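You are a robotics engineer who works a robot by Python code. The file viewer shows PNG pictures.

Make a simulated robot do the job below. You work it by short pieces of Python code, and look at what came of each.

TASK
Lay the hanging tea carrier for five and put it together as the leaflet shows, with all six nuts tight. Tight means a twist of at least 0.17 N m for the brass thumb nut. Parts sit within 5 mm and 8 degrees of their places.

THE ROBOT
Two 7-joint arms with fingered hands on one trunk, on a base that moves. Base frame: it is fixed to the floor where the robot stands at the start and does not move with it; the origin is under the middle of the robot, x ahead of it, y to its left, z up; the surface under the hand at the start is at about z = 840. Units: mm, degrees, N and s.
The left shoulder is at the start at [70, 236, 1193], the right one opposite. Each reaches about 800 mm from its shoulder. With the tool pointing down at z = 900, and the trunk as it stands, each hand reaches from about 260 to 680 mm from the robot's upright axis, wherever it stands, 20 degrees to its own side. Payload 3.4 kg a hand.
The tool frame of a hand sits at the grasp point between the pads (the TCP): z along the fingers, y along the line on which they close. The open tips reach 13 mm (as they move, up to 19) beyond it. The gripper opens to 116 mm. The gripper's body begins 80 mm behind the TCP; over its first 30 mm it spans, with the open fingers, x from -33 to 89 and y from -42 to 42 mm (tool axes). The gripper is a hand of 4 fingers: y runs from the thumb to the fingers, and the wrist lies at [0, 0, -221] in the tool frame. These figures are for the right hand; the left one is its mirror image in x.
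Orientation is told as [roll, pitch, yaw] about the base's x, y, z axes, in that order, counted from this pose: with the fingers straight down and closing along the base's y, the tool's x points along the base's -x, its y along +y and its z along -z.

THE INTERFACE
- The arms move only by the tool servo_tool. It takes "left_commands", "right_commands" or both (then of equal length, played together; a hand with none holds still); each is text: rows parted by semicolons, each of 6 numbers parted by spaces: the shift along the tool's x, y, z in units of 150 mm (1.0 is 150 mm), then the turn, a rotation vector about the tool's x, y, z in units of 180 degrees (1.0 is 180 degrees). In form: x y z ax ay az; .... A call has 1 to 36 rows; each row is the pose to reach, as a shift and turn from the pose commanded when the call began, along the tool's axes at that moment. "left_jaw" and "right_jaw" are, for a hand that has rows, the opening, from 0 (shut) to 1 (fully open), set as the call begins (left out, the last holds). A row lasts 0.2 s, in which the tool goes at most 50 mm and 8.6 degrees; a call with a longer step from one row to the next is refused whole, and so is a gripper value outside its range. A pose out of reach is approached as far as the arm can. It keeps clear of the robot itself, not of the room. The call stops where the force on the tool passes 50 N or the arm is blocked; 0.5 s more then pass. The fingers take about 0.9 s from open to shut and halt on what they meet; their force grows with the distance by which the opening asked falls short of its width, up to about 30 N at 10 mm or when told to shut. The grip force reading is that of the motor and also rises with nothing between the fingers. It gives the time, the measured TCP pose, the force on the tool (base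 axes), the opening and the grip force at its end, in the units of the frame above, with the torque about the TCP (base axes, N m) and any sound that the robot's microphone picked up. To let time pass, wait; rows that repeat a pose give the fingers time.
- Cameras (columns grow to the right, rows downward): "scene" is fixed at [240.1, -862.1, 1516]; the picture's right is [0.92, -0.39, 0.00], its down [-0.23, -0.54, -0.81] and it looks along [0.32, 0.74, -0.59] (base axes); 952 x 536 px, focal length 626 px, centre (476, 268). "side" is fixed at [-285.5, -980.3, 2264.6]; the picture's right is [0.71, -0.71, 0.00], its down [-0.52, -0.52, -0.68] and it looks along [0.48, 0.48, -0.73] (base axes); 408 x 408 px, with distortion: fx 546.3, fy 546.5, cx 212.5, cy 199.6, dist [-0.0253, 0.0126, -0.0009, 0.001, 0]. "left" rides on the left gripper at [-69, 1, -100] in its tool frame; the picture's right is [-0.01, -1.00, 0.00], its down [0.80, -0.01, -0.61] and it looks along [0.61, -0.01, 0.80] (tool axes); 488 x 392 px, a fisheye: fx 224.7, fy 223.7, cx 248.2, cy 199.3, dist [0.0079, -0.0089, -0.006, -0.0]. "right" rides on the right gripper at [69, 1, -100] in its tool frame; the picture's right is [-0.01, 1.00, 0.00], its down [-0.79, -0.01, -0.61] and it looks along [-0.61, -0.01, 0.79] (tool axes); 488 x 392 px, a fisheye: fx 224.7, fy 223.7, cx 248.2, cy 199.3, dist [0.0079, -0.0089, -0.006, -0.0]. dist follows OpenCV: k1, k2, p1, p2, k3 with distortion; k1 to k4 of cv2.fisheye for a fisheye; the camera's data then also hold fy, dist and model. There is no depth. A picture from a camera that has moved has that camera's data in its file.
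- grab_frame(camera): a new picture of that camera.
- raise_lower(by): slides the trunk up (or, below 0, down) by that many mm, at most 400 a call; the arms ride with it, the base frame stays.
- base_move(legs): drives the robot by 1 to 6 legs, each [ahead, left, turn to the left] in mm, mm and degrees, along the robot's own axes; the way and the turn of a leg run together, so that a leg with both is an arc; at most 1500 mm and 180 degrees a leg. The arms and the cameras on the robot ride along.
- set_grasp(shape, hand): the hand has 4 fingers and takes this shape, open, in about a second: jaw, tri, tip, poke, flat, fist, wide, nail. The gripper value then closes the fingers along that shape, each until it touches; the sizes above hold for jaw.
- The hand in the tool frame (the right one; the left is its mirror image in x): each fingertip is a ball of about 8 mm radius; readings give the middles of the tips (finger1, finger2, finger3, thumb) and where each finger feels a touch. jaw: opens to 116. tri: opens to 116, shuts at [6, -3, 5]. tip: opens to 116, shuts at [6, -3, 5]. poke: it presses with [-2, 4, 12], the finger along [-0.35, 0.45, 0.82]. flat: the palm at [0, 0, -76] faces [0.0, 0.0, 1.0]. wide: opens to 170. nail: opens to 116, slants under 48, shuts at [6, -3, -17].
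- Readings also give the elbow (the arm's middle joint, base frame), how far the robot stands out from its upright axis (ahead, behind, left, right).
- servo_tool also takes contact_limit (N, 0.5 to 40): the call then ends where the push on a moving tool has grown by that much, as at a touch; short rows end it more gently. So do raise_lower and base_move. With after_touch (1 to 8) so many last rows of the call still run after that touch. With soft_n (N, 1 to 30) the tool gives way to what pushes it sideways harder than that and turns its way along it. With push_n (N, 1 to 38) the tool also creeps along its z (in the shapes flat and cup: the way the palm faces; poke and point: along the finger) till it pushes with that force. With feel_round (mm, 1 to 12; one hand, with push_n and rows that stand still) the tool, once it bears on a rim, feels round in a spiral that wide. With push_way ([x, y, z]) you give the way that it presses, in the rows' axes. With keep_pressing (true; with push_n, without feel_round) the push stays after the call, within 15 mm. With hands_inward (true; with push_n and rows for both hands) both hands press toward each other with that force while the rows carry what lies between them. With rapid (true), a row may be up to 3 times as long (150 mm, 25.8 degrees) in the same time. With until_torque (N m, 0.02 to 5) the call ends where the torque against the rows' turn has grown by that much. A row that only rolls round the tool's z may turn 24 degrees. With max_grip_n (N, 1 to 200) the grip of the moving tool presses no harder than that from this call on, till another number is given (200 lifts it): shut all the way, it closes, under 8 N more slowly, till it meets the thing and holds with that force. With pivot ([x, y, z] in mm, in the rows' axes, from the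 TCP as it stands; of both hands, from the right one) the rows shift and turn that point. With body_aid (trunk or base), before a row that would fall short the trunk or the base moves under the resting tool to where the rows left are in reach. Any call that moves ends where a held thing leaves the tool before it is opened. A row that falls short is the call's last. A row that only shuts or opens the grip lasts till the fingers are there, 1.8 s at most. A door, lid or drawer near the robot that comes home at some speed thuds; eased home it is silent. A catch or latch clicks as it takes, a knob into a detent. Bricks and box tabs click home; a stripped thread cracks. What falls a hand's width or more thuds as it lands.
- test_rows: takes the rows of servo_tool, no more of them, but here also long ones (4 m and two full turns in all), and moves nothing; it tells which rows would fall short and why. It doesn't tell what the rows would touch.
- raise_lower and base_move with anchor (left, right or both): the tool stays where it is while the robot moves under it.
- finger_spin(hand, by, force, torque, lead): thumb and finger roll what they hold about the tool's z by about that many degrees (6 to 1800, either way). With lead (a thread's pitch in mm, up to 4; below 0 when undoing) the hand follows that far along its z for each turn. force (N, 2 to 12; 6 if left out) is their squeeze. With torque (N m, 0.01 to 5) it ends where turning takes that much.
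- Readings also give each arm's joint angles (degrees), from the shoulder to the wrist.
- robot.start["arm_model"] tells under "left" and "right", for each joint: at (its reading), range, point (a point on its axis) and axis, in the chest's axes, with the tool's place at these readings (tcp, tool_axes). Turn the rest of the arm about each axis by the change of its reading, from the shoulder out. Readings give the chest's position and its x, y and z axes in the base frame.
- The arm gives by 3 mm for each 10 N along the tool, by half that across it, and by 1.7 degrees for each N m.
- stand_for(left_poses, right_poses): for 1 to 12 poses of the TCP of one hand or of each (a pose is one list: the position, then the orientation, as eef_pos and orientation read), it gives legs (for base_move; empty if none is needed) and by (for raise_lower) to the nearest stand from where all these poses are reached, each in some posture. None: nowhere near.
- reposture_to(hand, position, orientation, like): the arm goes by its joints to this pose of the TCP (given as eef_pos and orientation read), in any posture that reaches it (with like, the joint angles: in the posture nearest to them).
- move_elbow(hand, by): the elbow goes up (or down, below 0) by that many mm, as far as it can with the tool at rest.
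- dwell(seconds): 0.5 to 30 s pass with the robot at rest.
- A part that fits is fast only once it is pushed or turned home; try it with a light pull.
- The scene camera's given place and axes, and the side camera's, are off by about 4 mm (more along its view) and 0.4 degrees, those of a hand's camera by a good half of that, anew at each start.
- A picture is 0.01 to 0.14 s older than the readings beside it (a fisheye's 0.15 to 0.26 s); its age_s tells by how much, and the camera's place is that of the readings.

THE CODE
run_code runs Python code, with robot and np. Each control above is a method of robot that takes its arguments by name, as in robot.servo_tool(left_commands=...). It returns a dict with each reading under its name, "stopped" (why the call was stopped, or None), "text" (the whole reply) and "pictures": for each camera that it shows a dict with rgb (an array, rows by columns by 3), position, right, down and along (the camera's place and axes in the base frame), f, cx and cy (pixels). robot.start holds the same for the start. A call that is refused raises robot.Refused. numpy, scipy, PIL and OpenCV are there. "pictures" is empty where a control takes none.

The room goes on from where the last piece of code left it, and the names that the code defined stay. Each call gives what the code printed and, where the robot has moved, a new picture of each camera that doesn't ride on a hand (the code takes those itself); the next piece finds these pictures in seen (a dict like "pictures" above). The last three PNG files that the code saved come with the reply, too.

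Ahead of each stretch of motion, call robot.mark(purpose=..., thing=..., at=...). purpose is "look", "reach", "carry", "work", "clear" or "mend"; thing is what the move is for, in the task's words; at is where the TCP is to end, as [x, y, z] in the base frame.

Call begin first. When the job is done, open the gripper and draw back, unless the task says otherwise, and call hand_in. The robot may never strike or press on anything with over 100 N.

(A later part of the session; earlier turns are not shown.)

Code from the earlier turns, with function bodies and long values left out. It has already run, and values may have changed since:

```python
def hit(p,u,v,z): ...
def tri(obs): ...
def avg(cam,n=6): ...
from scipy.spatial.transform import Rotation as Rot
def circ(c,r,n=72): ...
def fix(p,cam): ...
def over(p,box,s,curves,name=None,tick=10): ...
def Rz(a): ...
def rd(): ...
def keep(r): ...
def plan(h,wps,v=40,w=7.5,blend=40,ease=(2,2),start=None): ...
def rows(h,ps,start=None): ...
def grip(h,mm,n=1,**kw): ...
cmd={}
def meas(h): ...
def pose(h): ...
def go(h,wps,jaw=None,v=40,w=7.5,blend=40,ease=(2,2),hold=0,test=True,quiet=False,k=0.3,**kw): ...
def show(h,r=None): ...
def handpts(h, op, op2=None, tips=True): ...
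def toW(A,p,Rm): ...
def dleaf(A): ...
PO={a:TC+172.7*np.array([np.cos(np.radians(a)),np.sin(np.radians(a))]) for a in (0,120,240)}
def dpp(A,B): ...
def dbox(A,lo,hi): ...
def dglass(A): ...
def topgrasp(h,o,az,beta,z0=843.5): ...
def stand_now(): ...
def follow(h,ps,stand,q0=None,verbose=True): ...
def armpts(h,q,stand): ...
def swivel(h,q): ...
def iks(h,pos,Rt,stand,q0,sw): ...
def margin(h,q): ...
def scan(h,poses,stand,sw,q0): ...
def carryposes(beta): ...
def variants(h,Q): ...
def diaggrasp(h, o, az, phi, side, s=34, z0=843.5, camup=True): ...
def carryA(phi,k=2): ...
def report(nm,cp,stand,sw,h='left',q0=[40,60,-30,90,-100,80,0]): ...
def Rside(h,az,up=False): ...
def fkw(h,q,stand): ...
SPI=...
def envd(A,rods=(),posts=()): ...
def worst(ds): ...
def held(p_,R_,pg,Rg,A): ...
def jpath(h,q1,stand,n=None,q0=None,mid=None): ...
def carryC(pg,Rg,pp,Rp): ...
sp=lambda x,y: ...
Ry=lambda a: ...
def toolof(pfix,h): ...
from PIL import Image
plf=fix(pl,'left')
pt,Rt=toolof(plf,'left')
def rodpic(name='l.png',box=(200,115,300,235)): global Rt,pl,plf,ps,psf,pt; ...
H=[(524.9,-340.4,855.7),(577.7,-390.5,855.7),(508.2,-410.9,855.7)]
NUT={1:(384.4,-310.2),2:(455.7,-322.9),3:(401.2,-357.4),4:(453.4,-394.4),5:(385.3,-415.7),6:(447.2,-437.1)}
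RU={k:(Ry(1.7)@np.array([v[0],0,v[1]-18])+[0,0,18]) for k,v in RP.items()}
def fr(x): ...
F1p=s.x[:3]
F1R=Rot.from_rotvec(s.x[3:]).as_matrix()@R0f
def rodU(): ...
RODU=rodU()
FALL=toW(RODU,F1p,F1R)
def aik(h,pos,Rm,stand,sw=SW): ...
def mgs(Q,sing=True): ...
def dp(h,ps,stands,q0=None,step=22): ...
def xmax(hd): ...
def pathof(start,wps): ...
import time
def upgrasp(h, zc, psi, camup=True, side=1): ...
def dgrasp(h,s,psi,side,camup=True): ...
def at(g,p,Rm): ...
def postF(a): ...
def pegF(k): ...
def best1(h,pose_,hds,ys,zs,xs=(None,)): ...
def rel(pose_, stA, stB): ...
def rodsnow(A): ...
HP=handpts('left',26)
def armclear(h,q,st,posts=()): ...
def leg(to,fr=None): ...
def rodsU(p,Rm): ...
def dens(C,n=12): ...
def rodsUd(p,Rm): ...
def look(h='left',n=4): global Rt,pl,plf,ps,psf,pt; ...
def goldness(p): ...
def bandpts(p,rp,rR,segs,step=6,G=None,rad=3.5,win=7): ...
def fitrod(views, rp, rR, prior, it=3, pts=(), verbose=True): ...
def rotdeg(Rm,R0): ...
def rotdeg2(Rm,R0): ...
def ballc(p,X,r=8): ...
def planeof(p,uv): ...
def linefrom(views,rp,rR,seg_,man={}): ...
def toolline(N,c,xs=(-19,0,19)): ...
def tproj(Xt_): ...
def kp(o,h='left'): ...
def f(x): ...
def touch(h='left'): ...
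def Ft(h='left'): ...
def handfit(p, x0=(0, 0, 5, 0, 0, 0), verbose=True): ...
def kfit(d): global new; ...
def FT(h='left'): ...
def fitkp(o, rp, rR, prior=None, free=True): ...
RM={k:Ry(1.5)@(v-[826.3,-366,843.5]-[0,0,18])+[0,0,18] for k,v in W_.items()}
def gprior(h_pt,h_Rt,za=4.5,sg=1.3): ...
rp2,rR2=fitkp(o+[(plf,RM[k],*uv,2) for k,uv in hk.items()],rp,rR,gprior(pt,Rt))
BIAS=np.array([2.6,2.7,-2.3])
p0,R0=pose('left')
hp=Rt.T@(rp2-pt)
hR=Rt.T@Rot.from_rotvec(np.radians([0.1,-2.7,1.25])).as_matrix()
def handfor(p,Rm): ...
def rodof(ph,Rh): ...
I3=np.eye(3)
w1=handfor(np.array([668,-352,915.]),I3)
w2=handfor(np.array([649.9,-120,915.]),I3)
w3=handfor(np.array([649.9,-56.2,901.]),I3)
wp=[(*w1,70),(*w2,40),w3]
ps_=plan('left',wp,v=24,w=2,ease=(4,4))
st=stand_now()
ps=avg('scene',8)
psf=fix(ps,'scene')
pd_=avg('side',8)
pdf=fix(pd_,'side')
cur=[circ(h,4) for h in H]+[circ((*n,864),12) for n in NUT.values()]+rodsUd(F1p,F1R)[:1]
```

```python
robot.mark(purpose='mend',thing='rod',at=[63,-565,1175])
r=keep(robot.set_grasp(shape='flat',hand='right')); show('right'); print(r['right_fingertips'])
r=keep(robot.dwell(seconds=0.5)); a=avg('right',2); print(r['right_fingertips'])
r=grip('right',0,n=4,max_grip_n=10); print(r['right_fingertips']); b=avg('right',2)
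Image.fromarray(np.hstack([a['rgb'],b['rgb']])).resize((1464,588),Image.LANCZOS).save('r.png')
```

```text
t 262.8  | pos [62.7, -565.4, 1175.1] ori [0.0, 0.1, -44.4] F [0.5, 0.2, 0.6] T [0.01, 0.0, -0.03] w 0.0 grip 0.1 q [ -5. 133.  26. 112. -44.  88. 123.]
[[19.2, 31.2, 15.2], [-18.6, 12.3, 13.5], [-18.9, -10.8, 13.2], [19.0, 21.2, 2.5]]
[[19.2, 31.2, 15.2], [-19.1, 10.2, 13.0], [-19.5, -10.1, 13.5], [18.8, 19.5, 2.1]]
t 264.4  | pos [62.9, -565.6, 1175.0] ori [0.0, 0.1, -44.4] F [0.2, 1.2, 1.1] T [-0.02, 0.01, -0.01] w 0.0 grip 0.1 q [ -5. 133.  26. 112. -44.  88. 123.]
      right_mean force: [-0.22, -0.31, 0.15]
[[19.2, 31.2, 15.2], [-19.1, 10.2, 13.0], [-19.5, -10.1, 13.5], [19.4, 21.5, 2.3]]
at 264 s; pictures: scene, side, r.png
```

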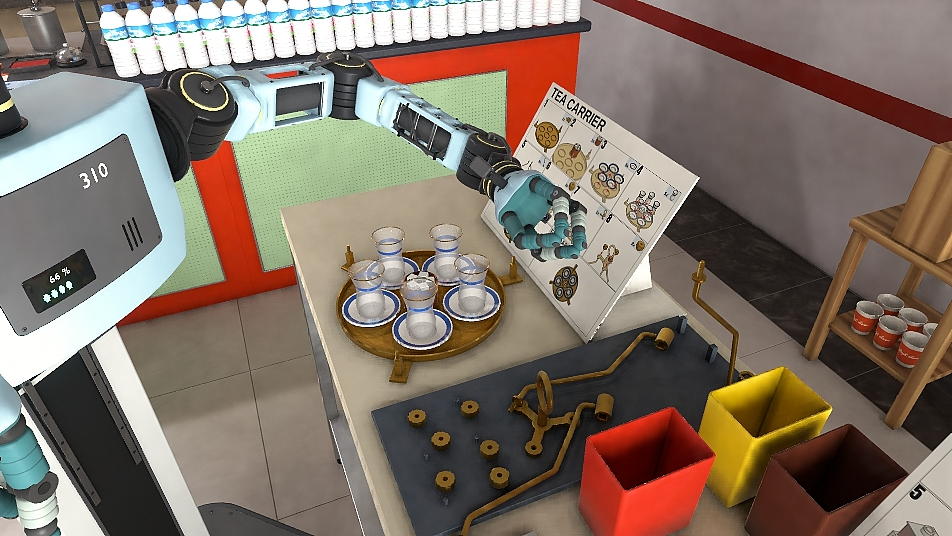

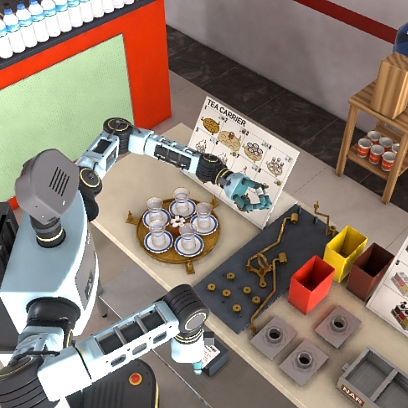

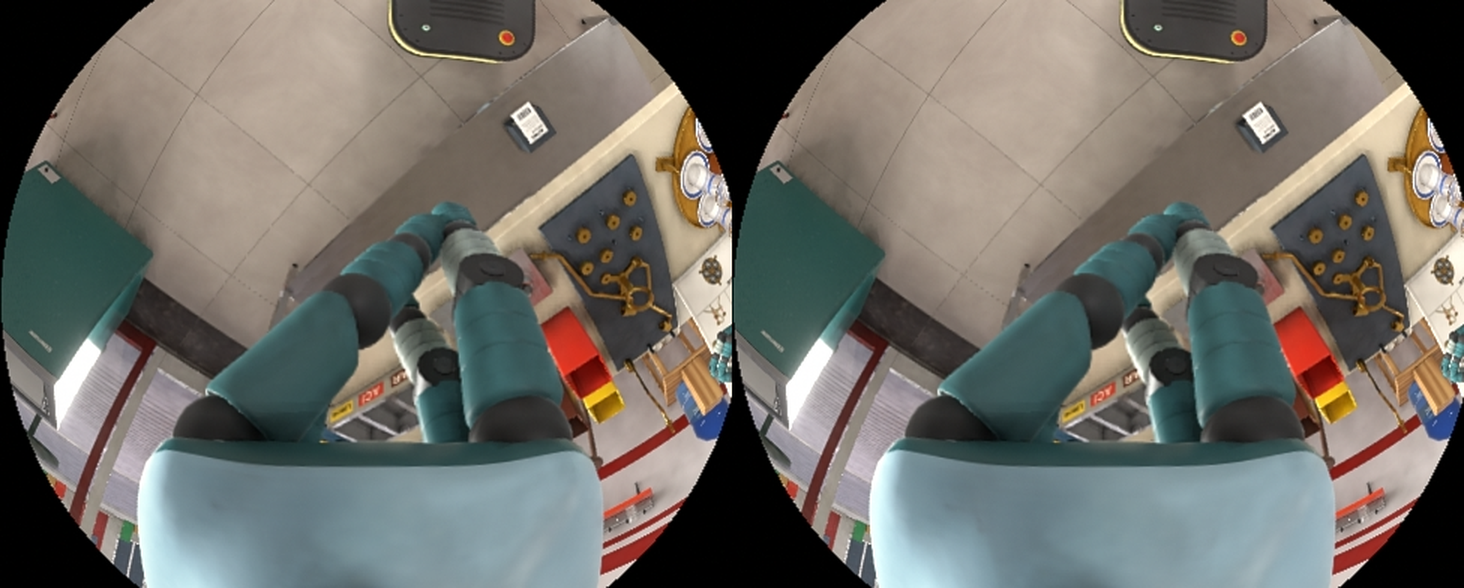

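```python
ps=avg('scene',8); psf=fix(ps,'scene'); pd_=avg('side',8); pdf=fix(pd_,'side'); pr=avg('right',6); prf=fix(pr,'right')
over(psf,(495,315,690,425),7,[],'s.png')
over(psf,(560,350,850,536),5,[],'s2.png',tick=20)
over(pdf,(235,200,365,345),8,[],'d.png')
```

```text
at 264 s; pictures: s.png, s2.png, d.png
```

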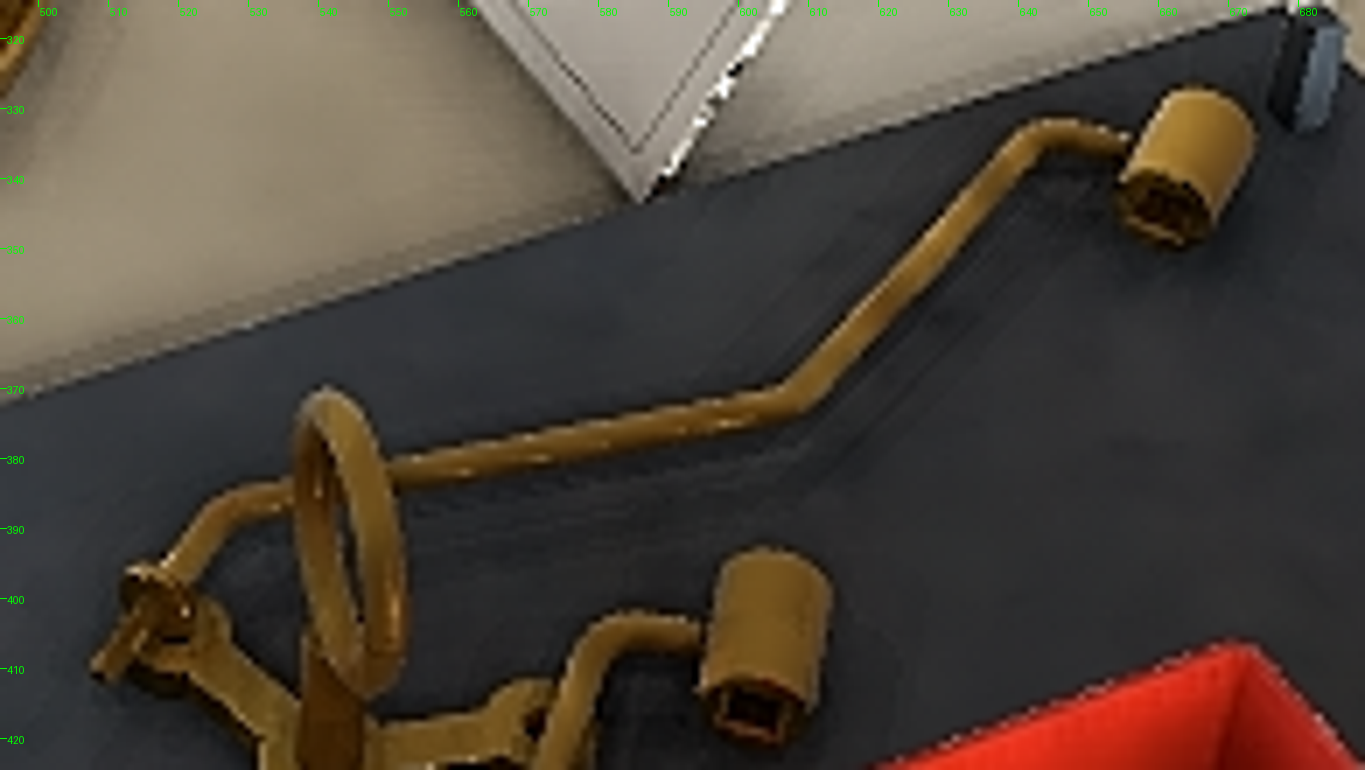

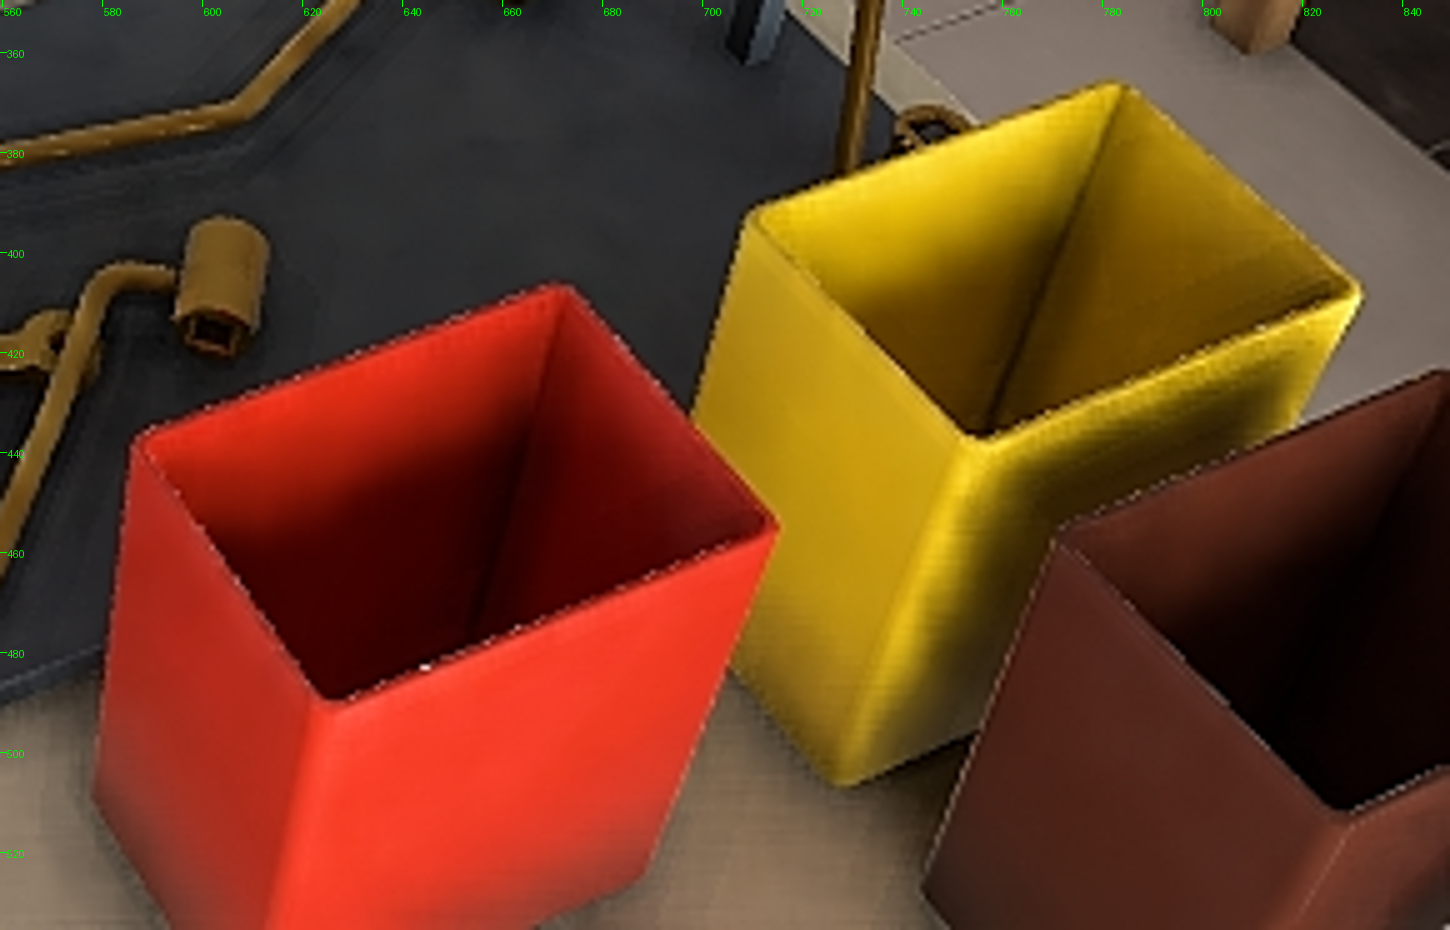

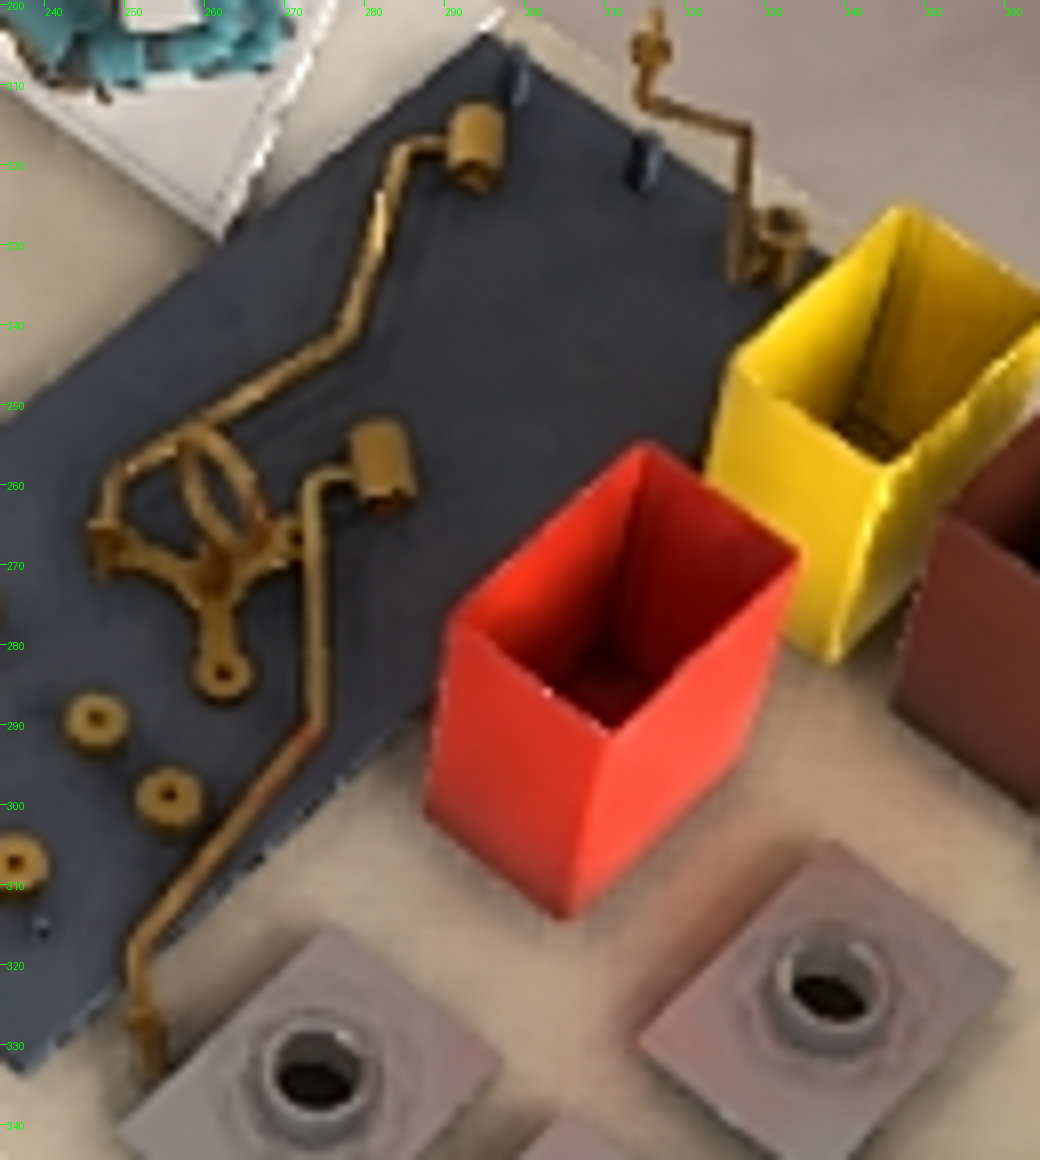

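```python
RU.update(RM); RU['bot']=np.zeros(3); RODU=rodU()
uU=(RU['b1']-RU['low']); uU/=np.linalg.norm(uU); nO=np.array([uU[2],0,-uU[0]]); uD=RU['b2']-RU['b1']; uD/=np.linalg.norm(uD); nD=np.array([uD[2],0,-uD[0]])
o=[(psf,RU[k],u,v,.5) for k,u,v in [('low',642.3,333.3),('b1',608.3,371.3),('b2',526.5,387),('col',517,399.5),('tip',509,410),('sock',660.7,344)]]+[(pdf,RU[k],u,v,.8) for k,u,v in [('low',284.5,218),('b1',277.7,241.7),('b2',248.7,259),('sock',293.7,221.7)]]
F1p,F1R=fitkp(o,F1p,F1R,lambda p,Rm:np.array([((p+Rm@[0,0,10])[2]-855)/0.7,((p+Rm@RU['col'])[2]-861)/2])); print({k:(F1p+F1R@v).round(1).tolist() for k,v in RU.items()},F1R.round(3))
o=[(psf,RU[k],u,v,.5) for k,u,v in [('low',580.7,405),('b1',554.3,471),('b2',468.7,516.3),('sock',602,416)]]+[(pdf,RU[k],u,v,.8) for k,u,v in [('low',274,259.3),('b1',274.2,290),('b2',251.3,317.5),('col',252.5,328),('sock',283.3,261.3)]]+[(prf,RU['col'],(1268-732)/1.5,256/1.5,4)]
F2p,F2R=fitkp(o,np.array([640,-380,855.]),Rz(20)@F1R,lambda p,Rm:np.array([((p+Rm@[0,0,10])[2]-855)/1.5,((p+Rm@RU['col'])[2]-846.5)/2])); print({k:(F2p+F2R@v).round(1).tolist() for k,v in RU.items()},F2R.round(3))
for nm,a,b in [('red nl top',(586,437),(290.5,276.5)),('red fl top',(672,406),(315,254.3)),('red nl bot',(578,509),(287.5,301)),('yel nl top',(709,391.5),(326,243.5)),('yel fl top',(783,365.5),(347.5,225))]:
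    print(nm,*tri([(psf,*a),(pdf,*b)]))
print(hit(psf,578,509,838.5),hit(pdf,287.5,301,838.5))
FALL=toW(RODU,F1p,F1R); FALL2=toW(RODU,F2p,F2R)
```

```text
res [ 2.2  1.4 -1.2 -0.8  3.  -1.3 -0.9  1.5 -0.6  0.1 -2.4  0.1  0.4  0.2
 -0.5 -1.   0.2 -0.7 -0.9 -0.6  0.5 -0. ]
{'sock': [773.3, -315.7, 855.9], 'low': [764.3, -286.7, 855.8], 'b1': [668.0, -334.9, 858.2], 'b2': [546.9, -318.2, 860.3], 'col': [520.5, -335.6, 861.0], 'tip': [502.9, -347.6, 861.4], 'bot': [801.9, -295.4, 855.1]} [[ 0.58   0.019 -0.815]
 [-0.815  0.012 -0.58 ]
 [-0.002  1.     0.022]]
res [ 1.1  0.6 -0.2 -1.5  1.4 -0.1 -1.6  1.6 -0.7  0.9 -0.6 -0.  -0.4  0.3
 -0.5 -0.3 -0.8  1.3  1.1 -0.4  2.6 -0.9]
{'sock': [614.5, -403.1, 856.1], 'low': [598.1, -377.8, 860.0], 'b1': [518.0, -449.0, 849.8], 'b2': [396.8, -464.9, 848.1], 'col': [375.9, -488.4, 844.7], 'tip': [362.1, -504.5, 842.4], 'bot': [636.7, -376.2, 860.0]} [[ 0.775  0.006 -0.632]
 [-0.625 -0.148 -0.767]
 [-0.098  0.989 -0.111]]
red nl top [ 521.79180703 -496.87786809  966.01154712] [0.2, 0.2]
red fl top [ 634.83381644 -497.71320429  966.71798676] [0.3, 0.3]
red nl bot [ 522.61255359 -501.59275823  839.5372793 ] [0.6, 0.6]
yel nl top [ 690.9200552  -495.40591338  965.25539013] [1.5, 1.5]
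yel fl top [ 797.05527479 -499.4547204   968.80296615] [0.1, 0.1]
[ 522.49440831 -501.5517879   838.5       ] [ 523.80065507 -500.79971496  838.5       ]
at 264 s; pictures: none, as the robot has not moved
```

```python
def dbins(A): return min(dbox(A,(520,-590,838),(637,-495,969)),dbox(A,(688,-800,838),(800,-494,970)))
def rodpt(s):  # s along the rod from b1 (negative: down the upright)
    return RU['b1']+(uD if s>0 else uU)*s
def cgrasp(h,s1,psi,side=1,camup=True,zc=4.0):
    # lower pair at rod point s1, upper pair 38 mm farther up
    A=rodpt(s1); ss=np.arange(s1+30,s1+45,.05); s2=ss[np.argmin([abs(np.linalg.norm(rodpt(s)-A)-38) for s in ss])]; B=rodpt(s2)
    u=(B-A)/np.linalg.norm(B-A); n=np.array([u[2],0,-u[0]])
    w=np.cos(np.radians(psi))*n+np.sin(np.radians(psi))*np.array([0,side,0.]); z=-w; x=u*(1 if (h=='right')==camup else -1)
    Rm=np.array([x,np.cross(z,x),z]).T
    return (A+B)/2-Rm@[0,0,zc],Rm
HPo=handpts('left',20)
for s1 in (-44,-20,5):
    for psi in (50,60,70,80,90):
        g=cgrasp('left',s1,psi); o=[]
        A=toW(HPo,*at(g,F1p,F1R)); o.append('| r1 leaf %d rod3 %d mat %d'%(dleaf(A),dpp(A,toW(RODU,*pegF(3))),(A[:,2]-A[:,3]).min()-844))
        A=toW(HPo,*at(g,F2p,F2R)); o.append('| r2 bin %d spi %d mat %d'%(dbins(A),dpp(A,SPI),(A[:,2]-A[:,3]).min()-844))
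        for a in (0,120,240):
            A=toW(HPo,*at(g,*postF(a))); o.append('| P%d glass %d'%(a,dglass(A))+(' leaf %d'%dleaf(A) if a==0 else ''))
        print(s1,psi,*o)
```

```text
-44 50 | r1 leaf 30 rod3 -32 mat -7 | r2 bin -33 spi -4 mat -15 | P0 glass 12 leaf -45 | P120 glass 10 | P240 glass 0
-44 60 | r1 leaf 25 rod3 -21 mat -4 | r2 bin -33 spi -10 mat -13 | P0 glass 2 leaf -20 | P120 glass 7 | P240 glass -1
-44 70 | r1 leaf 20 rod3 1 mat -1 | r2 bin -20 spi -16 mat -10 | P0 glass -6 leaf 7 | P120 glass 4 | P240 glass -7
-44 80 | r1 leaf 15 rod3 25 mat 1 | r2 bin -5 spi -19 mat -7 | P0 glass -10 leaf 37 | P120 glass 2 | P240 glass -10
-44 90 | r1 leaf 12 rod3 56 mat 4 | r2 bin -5 spi -19 mat -4 | P0 glass -10 leaf 59 | P120 glass 0 | P240 glass -10
-20 50 | r1 leaf 41 rod3 -16 mat -6 | r2 bin -33 spi -4 mat -17 | P0 glass 14 leaf 4 | P120 glass 13 | P240 glass 7
-20 60 | r1 leaf 39 rod3 -48 mat -4 | r2 bin -33 spi -6 mat -14 | P0 glass 4 leaf 22 | P120 glass 11 | P240 glass 5
-20 70 | r1 leaf 33 rod3 -19 mat -1 | r2 bin -24 spi -9 mat -11 | P0 glass -3 leaf 43 | P120 glass 9 | P240 glass -1
-20 80 | r1 leaf 26 rod3 13 mat 1 | r2 bin -13 spi -12 mat -8 | P0 glass -7 leaf 65 | P120 glass 7 | P240 glass -7
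-20 90 | r1 leaf 21 rod3 52 mat 4 | r2 bin -8 spi -15 mat -5 | P0 glass -10 leaf 84 | P120 glass 5 | P240 glass -10
5 50 | r1 leaf 54 rod3 24 mat -5 | r2 bin -23 spi 5 mat -18 | P0 glass 27 leaf 63 | P120 glass 28 | P240 glass 26
5 60 | r1 leaf 52 rod3 4 mat -3 | r2 bin -17 spi 2 mat -14 | P0 glass 18 leaf 72 | P120 glass 26 | P240 glass 20
5 70 | r1 leaf 47 rod3 3 mat 0 | r2 bin -13 spi 0 mat -12 | P0 glass 11 leaf 83 | P120 glass 25 | P240 glass 11
5 80 | r1 leaf 39 rod3 23 mat 2 | r2 bin -10 spi -2 mat -9 | P0 glass 5 leaf 95 | P120 glass 22 | P240 glass 5
5 90 | r1 leaf 31 rod3 55 mat 4 | r2 bin -9 spi -3 mat -6 | P0 glass 1 leaf 105 | P120 glass 15 | P240 glass 1
at 264 s; pictures: none, as the robot has not moved
```

```python
def slerp(Ra_,Rb_,t,flip=False):
    v=Rot.from_matrix(Rb_@Ra_.T).as_rotvec(); n=np.linalg.norm(v)
    if flip: v=v/n*(n-2*np.pi)
    return Rot.from_rotvec(v*t).as_matrix()@Ra_
def path1(h,g,mode):
    pk=at(g,F1p,F1R); pB=at(g,*postF(120)); az0=np.degrees(np.arctan2(F1R[1,0],F1R[0,0]))%360
    def Rrod(t,y): # tilt fraction t, yaw fraction y
        Rup=Rz(az0); return Rz((480-az0)*y)@slerp(F1R,Rup,t)
    ks=[(pk[0]+[0,0,40],0,0),((640,-350,985),*mode[0]),((540,-345,1020),*mode[1]),((400,-290,1030),*mode[2]),((360,-100,1020),1,1),(pB[0]+[-10,0,60],1,1),(pB[0],1,1)]
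    return [pk]+plan(h,[(p,Rrod(t,y)@g[1],30) for p,t,y in ks],v=30,w=6,ease=(0,0),start=pk)
t0=time.time()
for h in ('left','right'):
  for cu in (True,False):
    g=cgrasp(h,-42,80,1,cu); res=[]
    for mi,mode in enumerate([[(0.1,0.3),(0.5,0.7),(1,0.9)],[(0.0,0.45),(0.3,0.9),(1,1)],[(0.3,0.25),(0.9,0.55),(1,0.85)]]):
        P_=path1(h,g,mode)
        for hd in ((-45,-30,-20) if h=='left' else (20,30,45)):
            for y in (range(-700,-299,100) if h=='left' else range(-300,101,100)):
                for z in (1100,1200):
                    b,Q=dp(h,P_,(xmax(hd),y,hd,z))
                    if b>-5: res.append((round(b),mi,hd,y,z,Q[0].round(),Q[-1].round()))
    res.sort(key=lambda a:-a[0]); print(h,cu,round(time.time()-t0))
    for a in res[:6]: print('  ',*a)
```

```text
left True 4
   4 2 -45 -600 1200 [  1.  74.   1.  57.  68. -90. -50.] [-25.  15. 132.  64.  96. -66.  -6.]
   2 0 -30 -700 1100 [-64. 125.   9.  37. 139. -77. -70.] [-23.  37. 125.  60.  83. -68.   6.]
   0 0 -45 -600 1200 [  1.  74.   1.  57.  68. -90. -50.] [-21.  19. 139.  64.  87. -71.  -5.]
   0 2 -30 -600 1200 [ 71.  60. -83.  44. -97.  84. 131.] [  79.  137. -147.   81.   89.   62.   97.]
   -2 0 -30 -700 1200 [ 57.  51. -20.  21.  35. -89. -74.] [-24.  39. 125.  39.  91. -67. -16.]
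   -3 2 -20 -600 1200 [  89.   16.  141.   26. -147.  -73.  -73.] [153.  77.  96.  89. -45. -94. -75.]
left False 8
   4 2 -45 -600 1200 [   1.   74.    1.   57. -112.   90.  -50.] [-25.  15. 132.  64. -84.  66.  -6.]
   2 0 -30 -700 1100 [-64. 125.   9.  37. -41.  77. -70.] [-23.  37. 125.  60. -97.  68.   6.]
   0 0 -45 -600 1200 [   1.   74.    1.   57. -112.   90.  -50.] [-21.  19. 139.  64. -93.  71.  -5.]
   0 2 -30 -600 1200 [  57.   57.  -53.   44. -115.   91.  -51.] [  79.  137. -147.   81.   89.   62.  -83.]
   -2 0 -30 -700 1200 [  57.   51.  -20.   21. -145.   89.  -74.] [-24.  39. 125.  39. -89.  67. -16.]
   -3 2 -20 -600 1200 [  89.   16.  141.   26. -147.  -73.  107.] [153.  77.  96.  89. -45. -94. 105.]
right True 12
   -3 2 30 -300 1100 [ 104.   39. -127.   48.  128.  -77.  -87.] [ 106.  -25. -129.   82.   36.  -98. -130.]
   -4 0 30 -300 1200 [  91.   34. -132.   39.  136.  -68.  -93.] [  82.  -26. -133.   67.   19.  -99. -131.]
   -4 2 30 -300 1200 [  91.   34. -132.   39.  136.  -68.  -93.] [  82.  -26. -133.   67.   19.  -99. -131.]
right False 15
   -3 2 30 -300 1100 [ 104.   39. -127.   48.  128.  -77.   93.] [ 106.  -25. -129.   82.   36.  -98.   50.]
   -4 0 30 -300 1200 [  91.   34. -132.   39.  136.  -68.   87.] [  82.  -26. -133.   67.   19.  -99.   49.]
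   -4 2 30 -300 1200 [  91.   34. -132.   39.  136.  -68.   87.] [  82.  -26. -133.   67.   19.  -99.   49.]
at 264 s; pictures: none, as the robot has not moved
```

```python
g1=cgrasp('left',-42,80,1,True); pk=at(g1,F1p,F1R); pB=at(g1,*postF(120)); az0=np.degrees(np.arctan2(F1R[1,0],F1R[0,0]))%360
print(pk[0],pk[1].round(2),az0)
def Rrod(t,az): return Rz(az-az0)@slerp(F1R,Rz(az0),t)
for azf in (410,430,450):
  for mode in [[(0.1,0.35),(0.5,0.75)],[(0.33,0.33),(0.66,0.66)],[(0.5,0.2),(0.9,0.6)]]:
    ks=[(pk[0]+[0,0,40],0,0),((650,-350,985),*mode[0]),((620,-350,1000),*mode[1]),((590,-350,1000),1,1)]
    P_=[pk]+plan('left',[(p,Rrod(t,az0+(azf-az0)*y)@g1[1],30) for p,t,y in ks],v=30,w=6,ease=(0,0),start=pk)
    for st in [(-13,-330,-46,1194),(-13,-400,-46,1194),(-8,-330,-60,1194)]:
        b,Q=dp('left',P_,st); print(azf,mode,st,round(b),*(Q[[0,len(Q)//2,-1]].round().astype(int).tolist() if Q is not None else []))
print(aik('left',*pk,(-13,-330,-46,1194),np.array([0,20,40.])).round()[3:6])
```

```text
[ 688.97225598 -325.18555221  861.57930009] [[ 0.89  0.44 -0.1 ]
 [ 0.45 -0.88  0.14]
 [-0.02 -0.17 -0.98]] 305.4303305450181
410 [(0.1, 0.35), (0.5, 0.75)] (-13, -330, -46, 1194) 17 [69, 59, -78, 56, 82, -89, -21] [4, 63, 18, 93, 88, -93, 42] [-21, -4, 46, 127, 82, -48, 19]
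410 [(0.1, 0.35), (0.5, 0.75)] (-13, -400, -46, 1194) 10 [104, 16, 136, 63, -142, -60, -72] [125, 13, 120, 93, -108, -81, -51] [129, 41, 134, 124, -61, -105, -95]
410 [(0.1, 0.35), (0.5, 0.75)] (-8, -330, -60, 1194) 14 [108, 24, 132, 73, -139, -56, -73] [130, 19, 111, 101, -106, -79, -53] [152, 55, 114, 129, -67, -99, -104]
410 [(0.33, 0.33), (0.66, 0.66)] (-13, -330, -46, 1194) 17 [69, 59, -78, 56, 82, -89, -21] [6, 66, 13, 81, 104, -90, 20] [-21, -4, 46, 127, 82, -48, 19]
410 [(0.33, 0.33), (0.66, 0.66)] (-13, -400, -46, 1194) 14 [47, 66, -48, 63, 72, -93, -26] [-6, 64, 31, 79, 101, -99, 13] [-13, -8, 63, 124, 87, -66, 15]
410 [(0.33, 0.33), (0.66, 0.66)] (-8, -330, -60, 1194) 14 [108, 24, 132, 73, -139, -56, -73] [125, 30, 113, 89, -106, -92, -64] [152, 55, 114, 129, -67, -99, -104]
410 [(0.5, 0.2), (0.9, 0.6)] (-13, -330, -46, 1194) 16 [79, 59, -95, 56, 91, -84, -20] [24, 78, -26, 64, 141, -86, -12] [-48, 28, 35, 127, 119, -10, 6]
410 [(0.5, 0.2), (0.9, 0.6)] (-13, -400, -46, 1194) 8 [104, 16, 136, 63, -142, -60, -72] [115, 42, 136, 60, -115, -105, -64] [129, 41, 134, 124, -61, -105, -95]
410 [(0.5, 0.2), (0.9, 0.6)] (-8, -330, -60, 1194) 14 [108, 24, 132, 73, -139, -56, -73] [131, 50, 124, 72, -119, -99, -68] [152, 55, 114, 129, -67, -99, -104]
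430 [(0.1, 0.35), (0.5, 0.75)] (-13, -330, -46, 1194) 6 [69, 59, -78, 56, 82, -89, -21] [0, 62, 22, 99, 83, -91, 53] [-31, -5, 29, 136, 37, -20, 57]
430 [(0.1, 0.35), (0.5, 0.75)] (-13, -400, -46, 1194) 7 [104, 16, 136, 63, -142, -60, -72] [127, 10, 119, 98, -104, -75, -45] [138, 48, 140, 136, -44, -100, -109]
430 [(0.1, 0.35), (0.5, 0.75)] (-8, -330, -60, 1194) 2 [108, 24, 132, 73, -139, -56, -73] [131, 16, 111, 106, -103, -74, -47] [131, 46, 137, 140, -32, -113, -102]
430 [(0.33, 0.33), (0.66, 0.66)] (-13, -330, -46, 1194) 8 [74, 59, -86, 56, 87, -86, -20] [-3, 61, 25, 90, 97, -86, 30] [-26, -13, 33, 136, 48, -26, 40]
430 [(0.33, 0.33), (0.66, 0.66)] (-13, -400, -46, 1194) 8 [104, 16, 136, 63, -142, -60, -72] [122, 21, 120, 88, -102, -90, -58] [143, 51, 138, 136, -46, -97, -112]
430 [(0.33, 0.33), (0.66, 0.66)] (-8, -330, -60, 1194) 2 [108, 24, 132, 73, -139, -56, -73] [127, 27, 111, 96, -101, -88, -62] [131, 46, 137, 140, -32, -113, -102]
430 [(0.5, 0.2), (0.9, 0.6)] (-13, -330, -46, 1194) 8 [79, 59, -95, 56, 91, -84, -20] [-4, 69, 13, 74, 127, -82, 0] [-26, -13, 33, 136, 48, -26, 40]
430 [(0.5, 0.2), (0.9, 0.6)] (-13, -400, -46, 1194) 8 [104, 16, 136, 63, -142, -60, -72] [118, 38, 130, 70, -107, -103, -66] [143, 51, 138, 136, -46, -97, -112]
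430 [(0.5, 0.2), (0.9, 0.6)] (-8, -330, -60, 1194) 2 [108, 24, 132, 73, -139, -56, -73] [127, 44, 119, 81, -107, -100, -71] [131, 46, 137, 140, -32, -113, -102]
450 [(0.1, 0.35), (0.5, 0.75)] (-13, -330, -46, 1194) 2 [65, 58, -70, 56, 78, -91, -21] [5, 58, 20, 101, 74, -95, 61] [-28, -7, 14, 136, -48, -28, 127]
450 [(0.1, 0.35), (0.5, 0.75)] (-13, -400, -46, 1194) 0 [104, 16, 136, 63, 38, 60, 108] [128, 7, 120, 101, 76, 70, 141] [156, 72, 145, 140, 148, 99, 41]
450 [(0.1, 0.35), (0.5, 0.75)] (-8, -330, -60, 1194) -5 [108, 24, 132, 73, -139, -56, -73] [131, 13, 112, 109, -102, -69, -41] [136, 56, 152, 143, -10, -115, -115]
450 [(0.33, 0.33), (0.66, 0.66)] (-13, -330, -46, 1194) 4 [74, 59, -86, 56, 87, -86, -20] [-7, 51, 34, 101, 84, -85, 43] [-28, -7, 14, 136, -48, -28, 127]
450 [(0.33, 0.33), (0.66, 0.66)] (-13, -400, -46, 1194) 2 [104, 16, 136, 63, -142, -60, -72] [125, 17, 119, 98, -94, -85, -57] [156, 72, 145, 140, -32, -99, -139]
450 [(0.33, 0.33), (0.66, 0.66)] (-8, -330, -60, 1194) -2 [108, 24, 132, 73, -139, -56, -73] [129, 24, 110, 106, -92, -85, -60] [147, 64, 145, 143, -18, -113, -125]
450 [(0.5, 0.2), (0.9, 0.6)] (-13, -330, -46, 1194) 5 [69, 59, -78, 56, 82, -89, -21] [-32, 66, 35, 89, 130, -64, 5] [-33, 31, 4, 136, 126, 56, -21]
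450 [(0.5, 0.2), (0.9, 0.6)] (-13, -400, -46, 1194) 2 [104, 16, 136, 63, -142, -60, -72] [116, 31, 124, 84, -90, -104, -70] [156, 72, 145, 140, -32, -99, -139]
450 [(0.5, 0.2), (0.9, 0.6)] (-8, -330, -60, 1194) 1 [108, 24, 132, 73, -139, -56, -73] [127, 40, 115, 93, -94, -100, -74] [147, 64, 145, 143, -18, -113, -125]
[[  69.   59.  -78.   56.  -98.   89.  159.]
 [  88.   58. -111.   56.  -80.   80.  159.]
 [ 102.   52. -140.   56.  -61.   72.  156.]]
at 264 s; pictures: none, as the robot has not moved
```

```python
st=stand_now(); cmd['left']=meas('left'); print(st,rd()['left_joint angles'],swivel('left',rd()['left_joint angles']))
preV=(np.array([600,-315,975.]),pk[1])
Q=aik('left',*preV,st,np.array([0,15.])); print(Q.round()[:4])
q1=[q for q in Q if q[5]<0 and q[1]<90][0]
def envall(A):
    d={'leaf':dleaf(A),'glass':dglass(A),'bins':dbins(A),'table':(A[:,2]-A[:,3]).min()-844,'spider':dpp(A,SPI)}
    for k,B in OBS.items(): d[k]=dpp(A,B)
    return d
OBS={'rod1':FALL,'rod2':FALL2,'rod3':toW(RODU,*pegF(3))}
wp=jpath('left',q1,st); print(worst([envall(toW(HP,a,b)) for a,b,_ in wp])); print([a.round() for a,b,_ in wp[::4]])
ps_=plan('left',wp,v=45,w=8); print(len(ps_)); print(robot.test_rows(left_commands=rows('left',ps_))['text'])
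fo=follow('left',ps_,st)
```

```text
(-17.3, -99.7, -44.2, 1193.3) [48.9, 78.8, -59.0, 104.9, 10.0, 20.0, 113.1] -0.8662621146728863
[[  90.   24.  -90.   40.   91. -100.   -4.]
 [  96.   23. -106.   40.  105.  -95.   -4.]
 [  90.   24.  -90.   40.  -89.  100.  176.]
 [  96.   23. -106.   40.  -75.   95.  176.]]
{'leaf': 26, 'glass': 118, 'bins': 116, 'table': 62, 'spider': 52, 'rod1': 45, 'rod2': 66, 'rod3': 63}
[array([ 605., -335., 1105.]), array([ 701., -344., 1066.]), array([ 750., -342., 1007.]), array([ 751., -335.,  953.]), array([ 713., -327.,  928.]), array([ 653., -319.,  941.])]
20
every row is in reach
left fingertips at the last pose, as now bent (base frame): [[588.0, -326.0, 970.0], [623.0, -310.0, 968.0], [618.0, -300.0, 971.0], [584.0, -317.0, 972.0]]
    [ 50.  77. -59. 103.   9.  18. 113.] 0.0
    [ 58.  69. -67.  93.   7.  -1. 110.] 0.0
    [ 82.  60. -97.  81.  32. -18.  91.] 0.0
    [  90.   49. -107.   70.   63.  -34.   60.] 0.0
    [  90.   40. -105.   59.   82.  -55.   35.] 0.0
    [  92.   32. -103.   49.   93.  -76.   14.] 0.0
    [  94.   25. -101.   41.  100.  -94.   -2.] 0.0
    [  94.   24. -101.   40.  100.  -97.   -4.] 0.0
at 264 s; pictures: scene, side
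```

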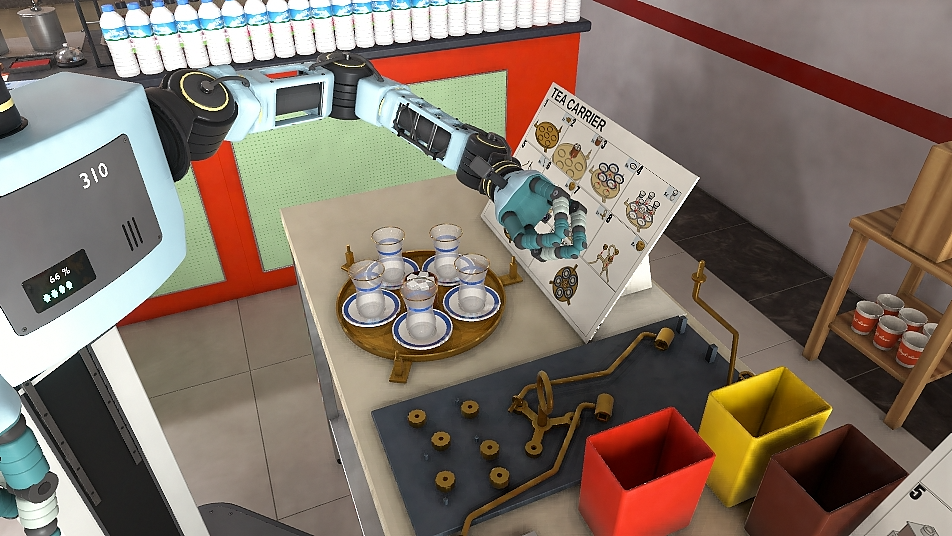

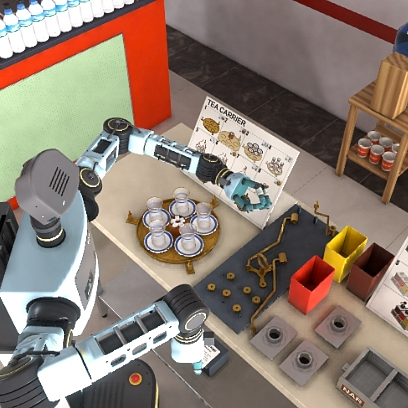

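```python
p0,R0=pose('left'); n=len(wp)
wp2=[(p0+(preV[0]-p0)*(i+1)/n+0.25*(a-(p0+(preV[0]-p0)*(i+1)/n)),b,0) for i,(a,b,_) in enumerate(wp)]
print(worst([envall(toW(HP,a,b)) for a,b,_ in wp2]))
ps_=plan('left',wp2,v=45,w=8); t=robot.test_rows(left_commands=rows('left',ps_))['text']; print(len(ps_),t)
fo=follow('left',ps_,st)
if fo[-1][0][5]<0 and 'every row' in t:
    robot.mark(purpose='mend',thing='rod',at=pk[0].round().tolist())
    r=go('left',wp2,jaw=24,v=45,w=8)
    if not r['stopped'] and r['left_joint angles'][5]<0:
        L=leg((-14,-335,-46)); r=keep(robot.base_move(legs=[L],anchor='left')); show('left'); print(r['robot x, y, heading'],r['chest position'])
        cmd['left']=meas('left'); cmd['right']=meas('right')
        look(); over(plf,(0,0,488,392),2,rodsUd(F1p,F1R)+rodsUd(F2p,F2R),'l.png',tick=50)
```

```text
{'leaf': 109, 'glass': 120, 'bins': 117, 'table': 114, 'spider': 51, 'rod1': 96, 'rod2': 101, 'rod3': 78}
20 every row is in reach
left fingertips at the last pose, as now bent (base frame): [[587.0, -327.0, 969.0], [622.0, -311.0, 968.0], [617.0, -301.0, 970.0], [582.0, -317.0, 971.0]]
    [ 47.  78. -57. 106.  12.  16. 110.] 0.0
    [ 28.  73. -37. 114.  10. -14. 102.] 0.0
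    [ 42.  66. -46. 115.  24. -45.  84.] 0.0
    [ 55.  56. -52. 106.  40. -70.  64.] 0.0
    [ 65.  46. -56.  90.  52. -87.  44.] 0.0
    [ 73.  36. -59.  69.  61. -99.  22.] 0.0
    [  79.   24.  -62.   44.   66. -107.   -2.] 0.0
    [  80.   22.  -62.   40.   66. -108.   -5.] 0.0
t 269.6  | pos [602.0, -315.4, 972.9] ori [-9.8, -1.2, -153.3] F [0.1, -0.3, -0.7] T [0.02, -0.03, -0.02] w 24.0 grip 0.1 q [  78.   22.  -56.   43.   60. -110.   -5.]
t 275.3  | pos [600.9, -314.0, 972.1] ori [-9.7, -1.2, -154.0] F [0.2, -0.2, 0.0] T [-0.03, 0.0, 0.0] w 24.0 grip 0.1 q [  49.   76.  -42.   94.   82. -108.   -4.]
[-17.3, -328.5, -46.5] [-16.5, -335.2, 1195.0]
at 275 s; pictures: scene, side, l.png
```

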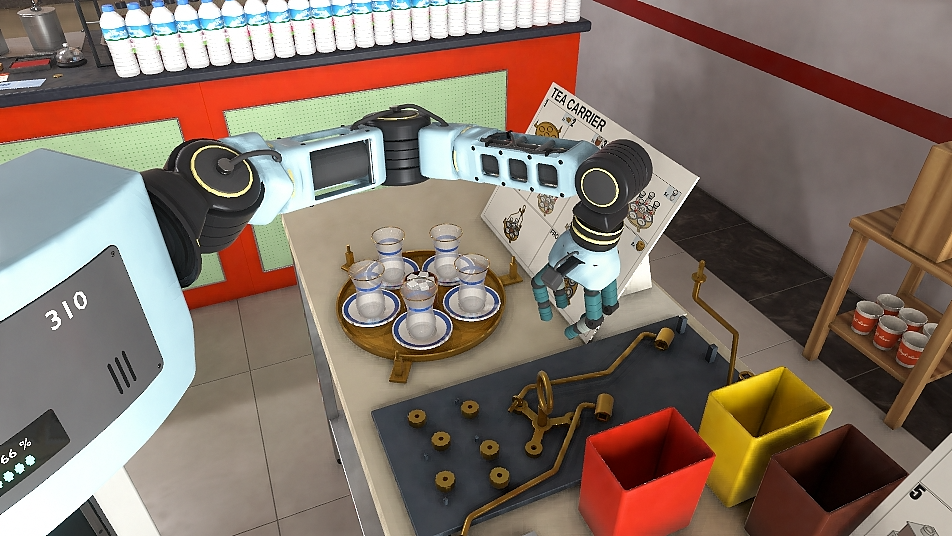

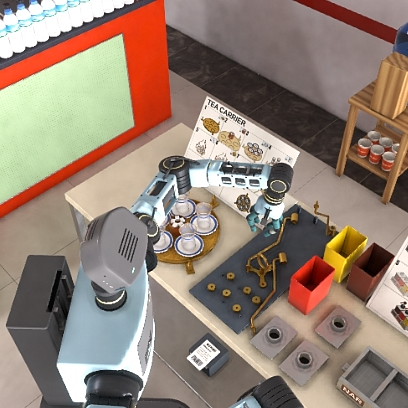

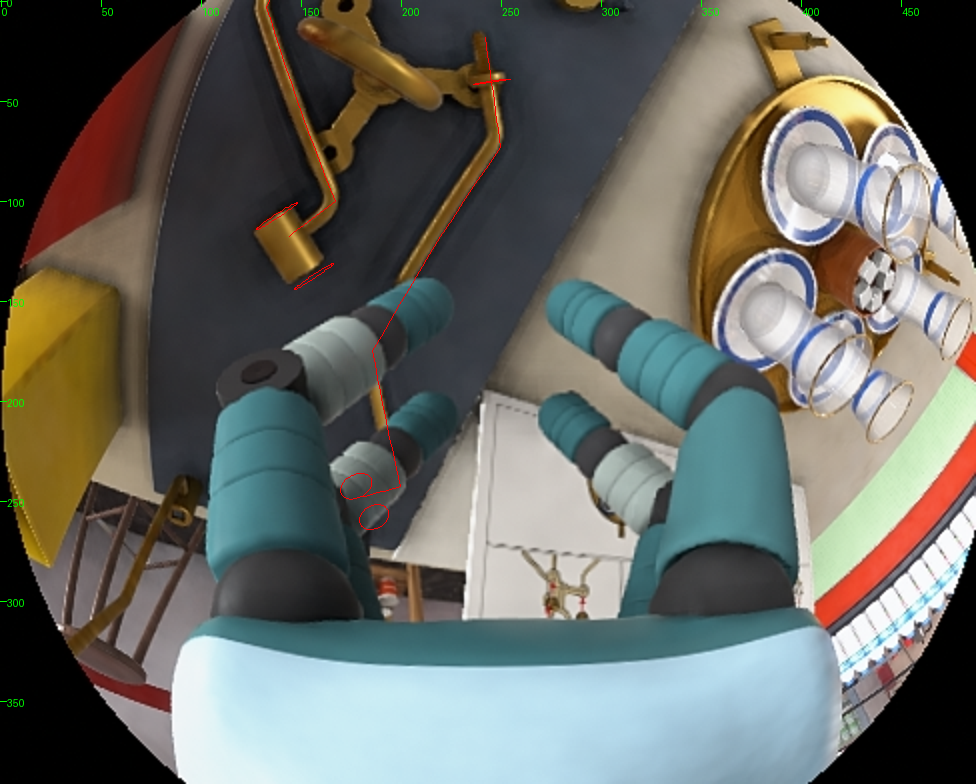

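```python
r=go('left',[(pk[0]-45*pk[1][:,2]+[-8,0,8],pk[1],25),(pk[0]-22*pk[1][:,2],pk[1])],v=25,ease=(2,2),hold=2)
look(); print(pt,pose('left')[0])
T=np.array(rd()['left_fingertips'])@Rt.T+pt
over(plf,(170,20,330,320),4,rodsUd(F1p,F1R),'l.png')
over(psf,(570,300,690,400),8,[ballc(psf,t) for t in T]+rodsUd(F1p,F1R)[:1],'s.png')
```

```text
t 278.1  | pos [691.7, -330.3, 884.3] ori [-10.0, -1.3, -153.4] F [0.0, -0.3, 0.9] T [-0.02, 0.02, 0.01] w 24.0 grip 0.1 q [  56.   55.  -48.   56.   64. -100.  -24.]
      left_mean force: [0.12, -0.01, 0.14]
[ 691.53809674 -328.37227202  884.64577677] [ 691.45832808 -329.51927196  883.87879115]
at 278 s; pictures: scene, side, l.png, s.png
```

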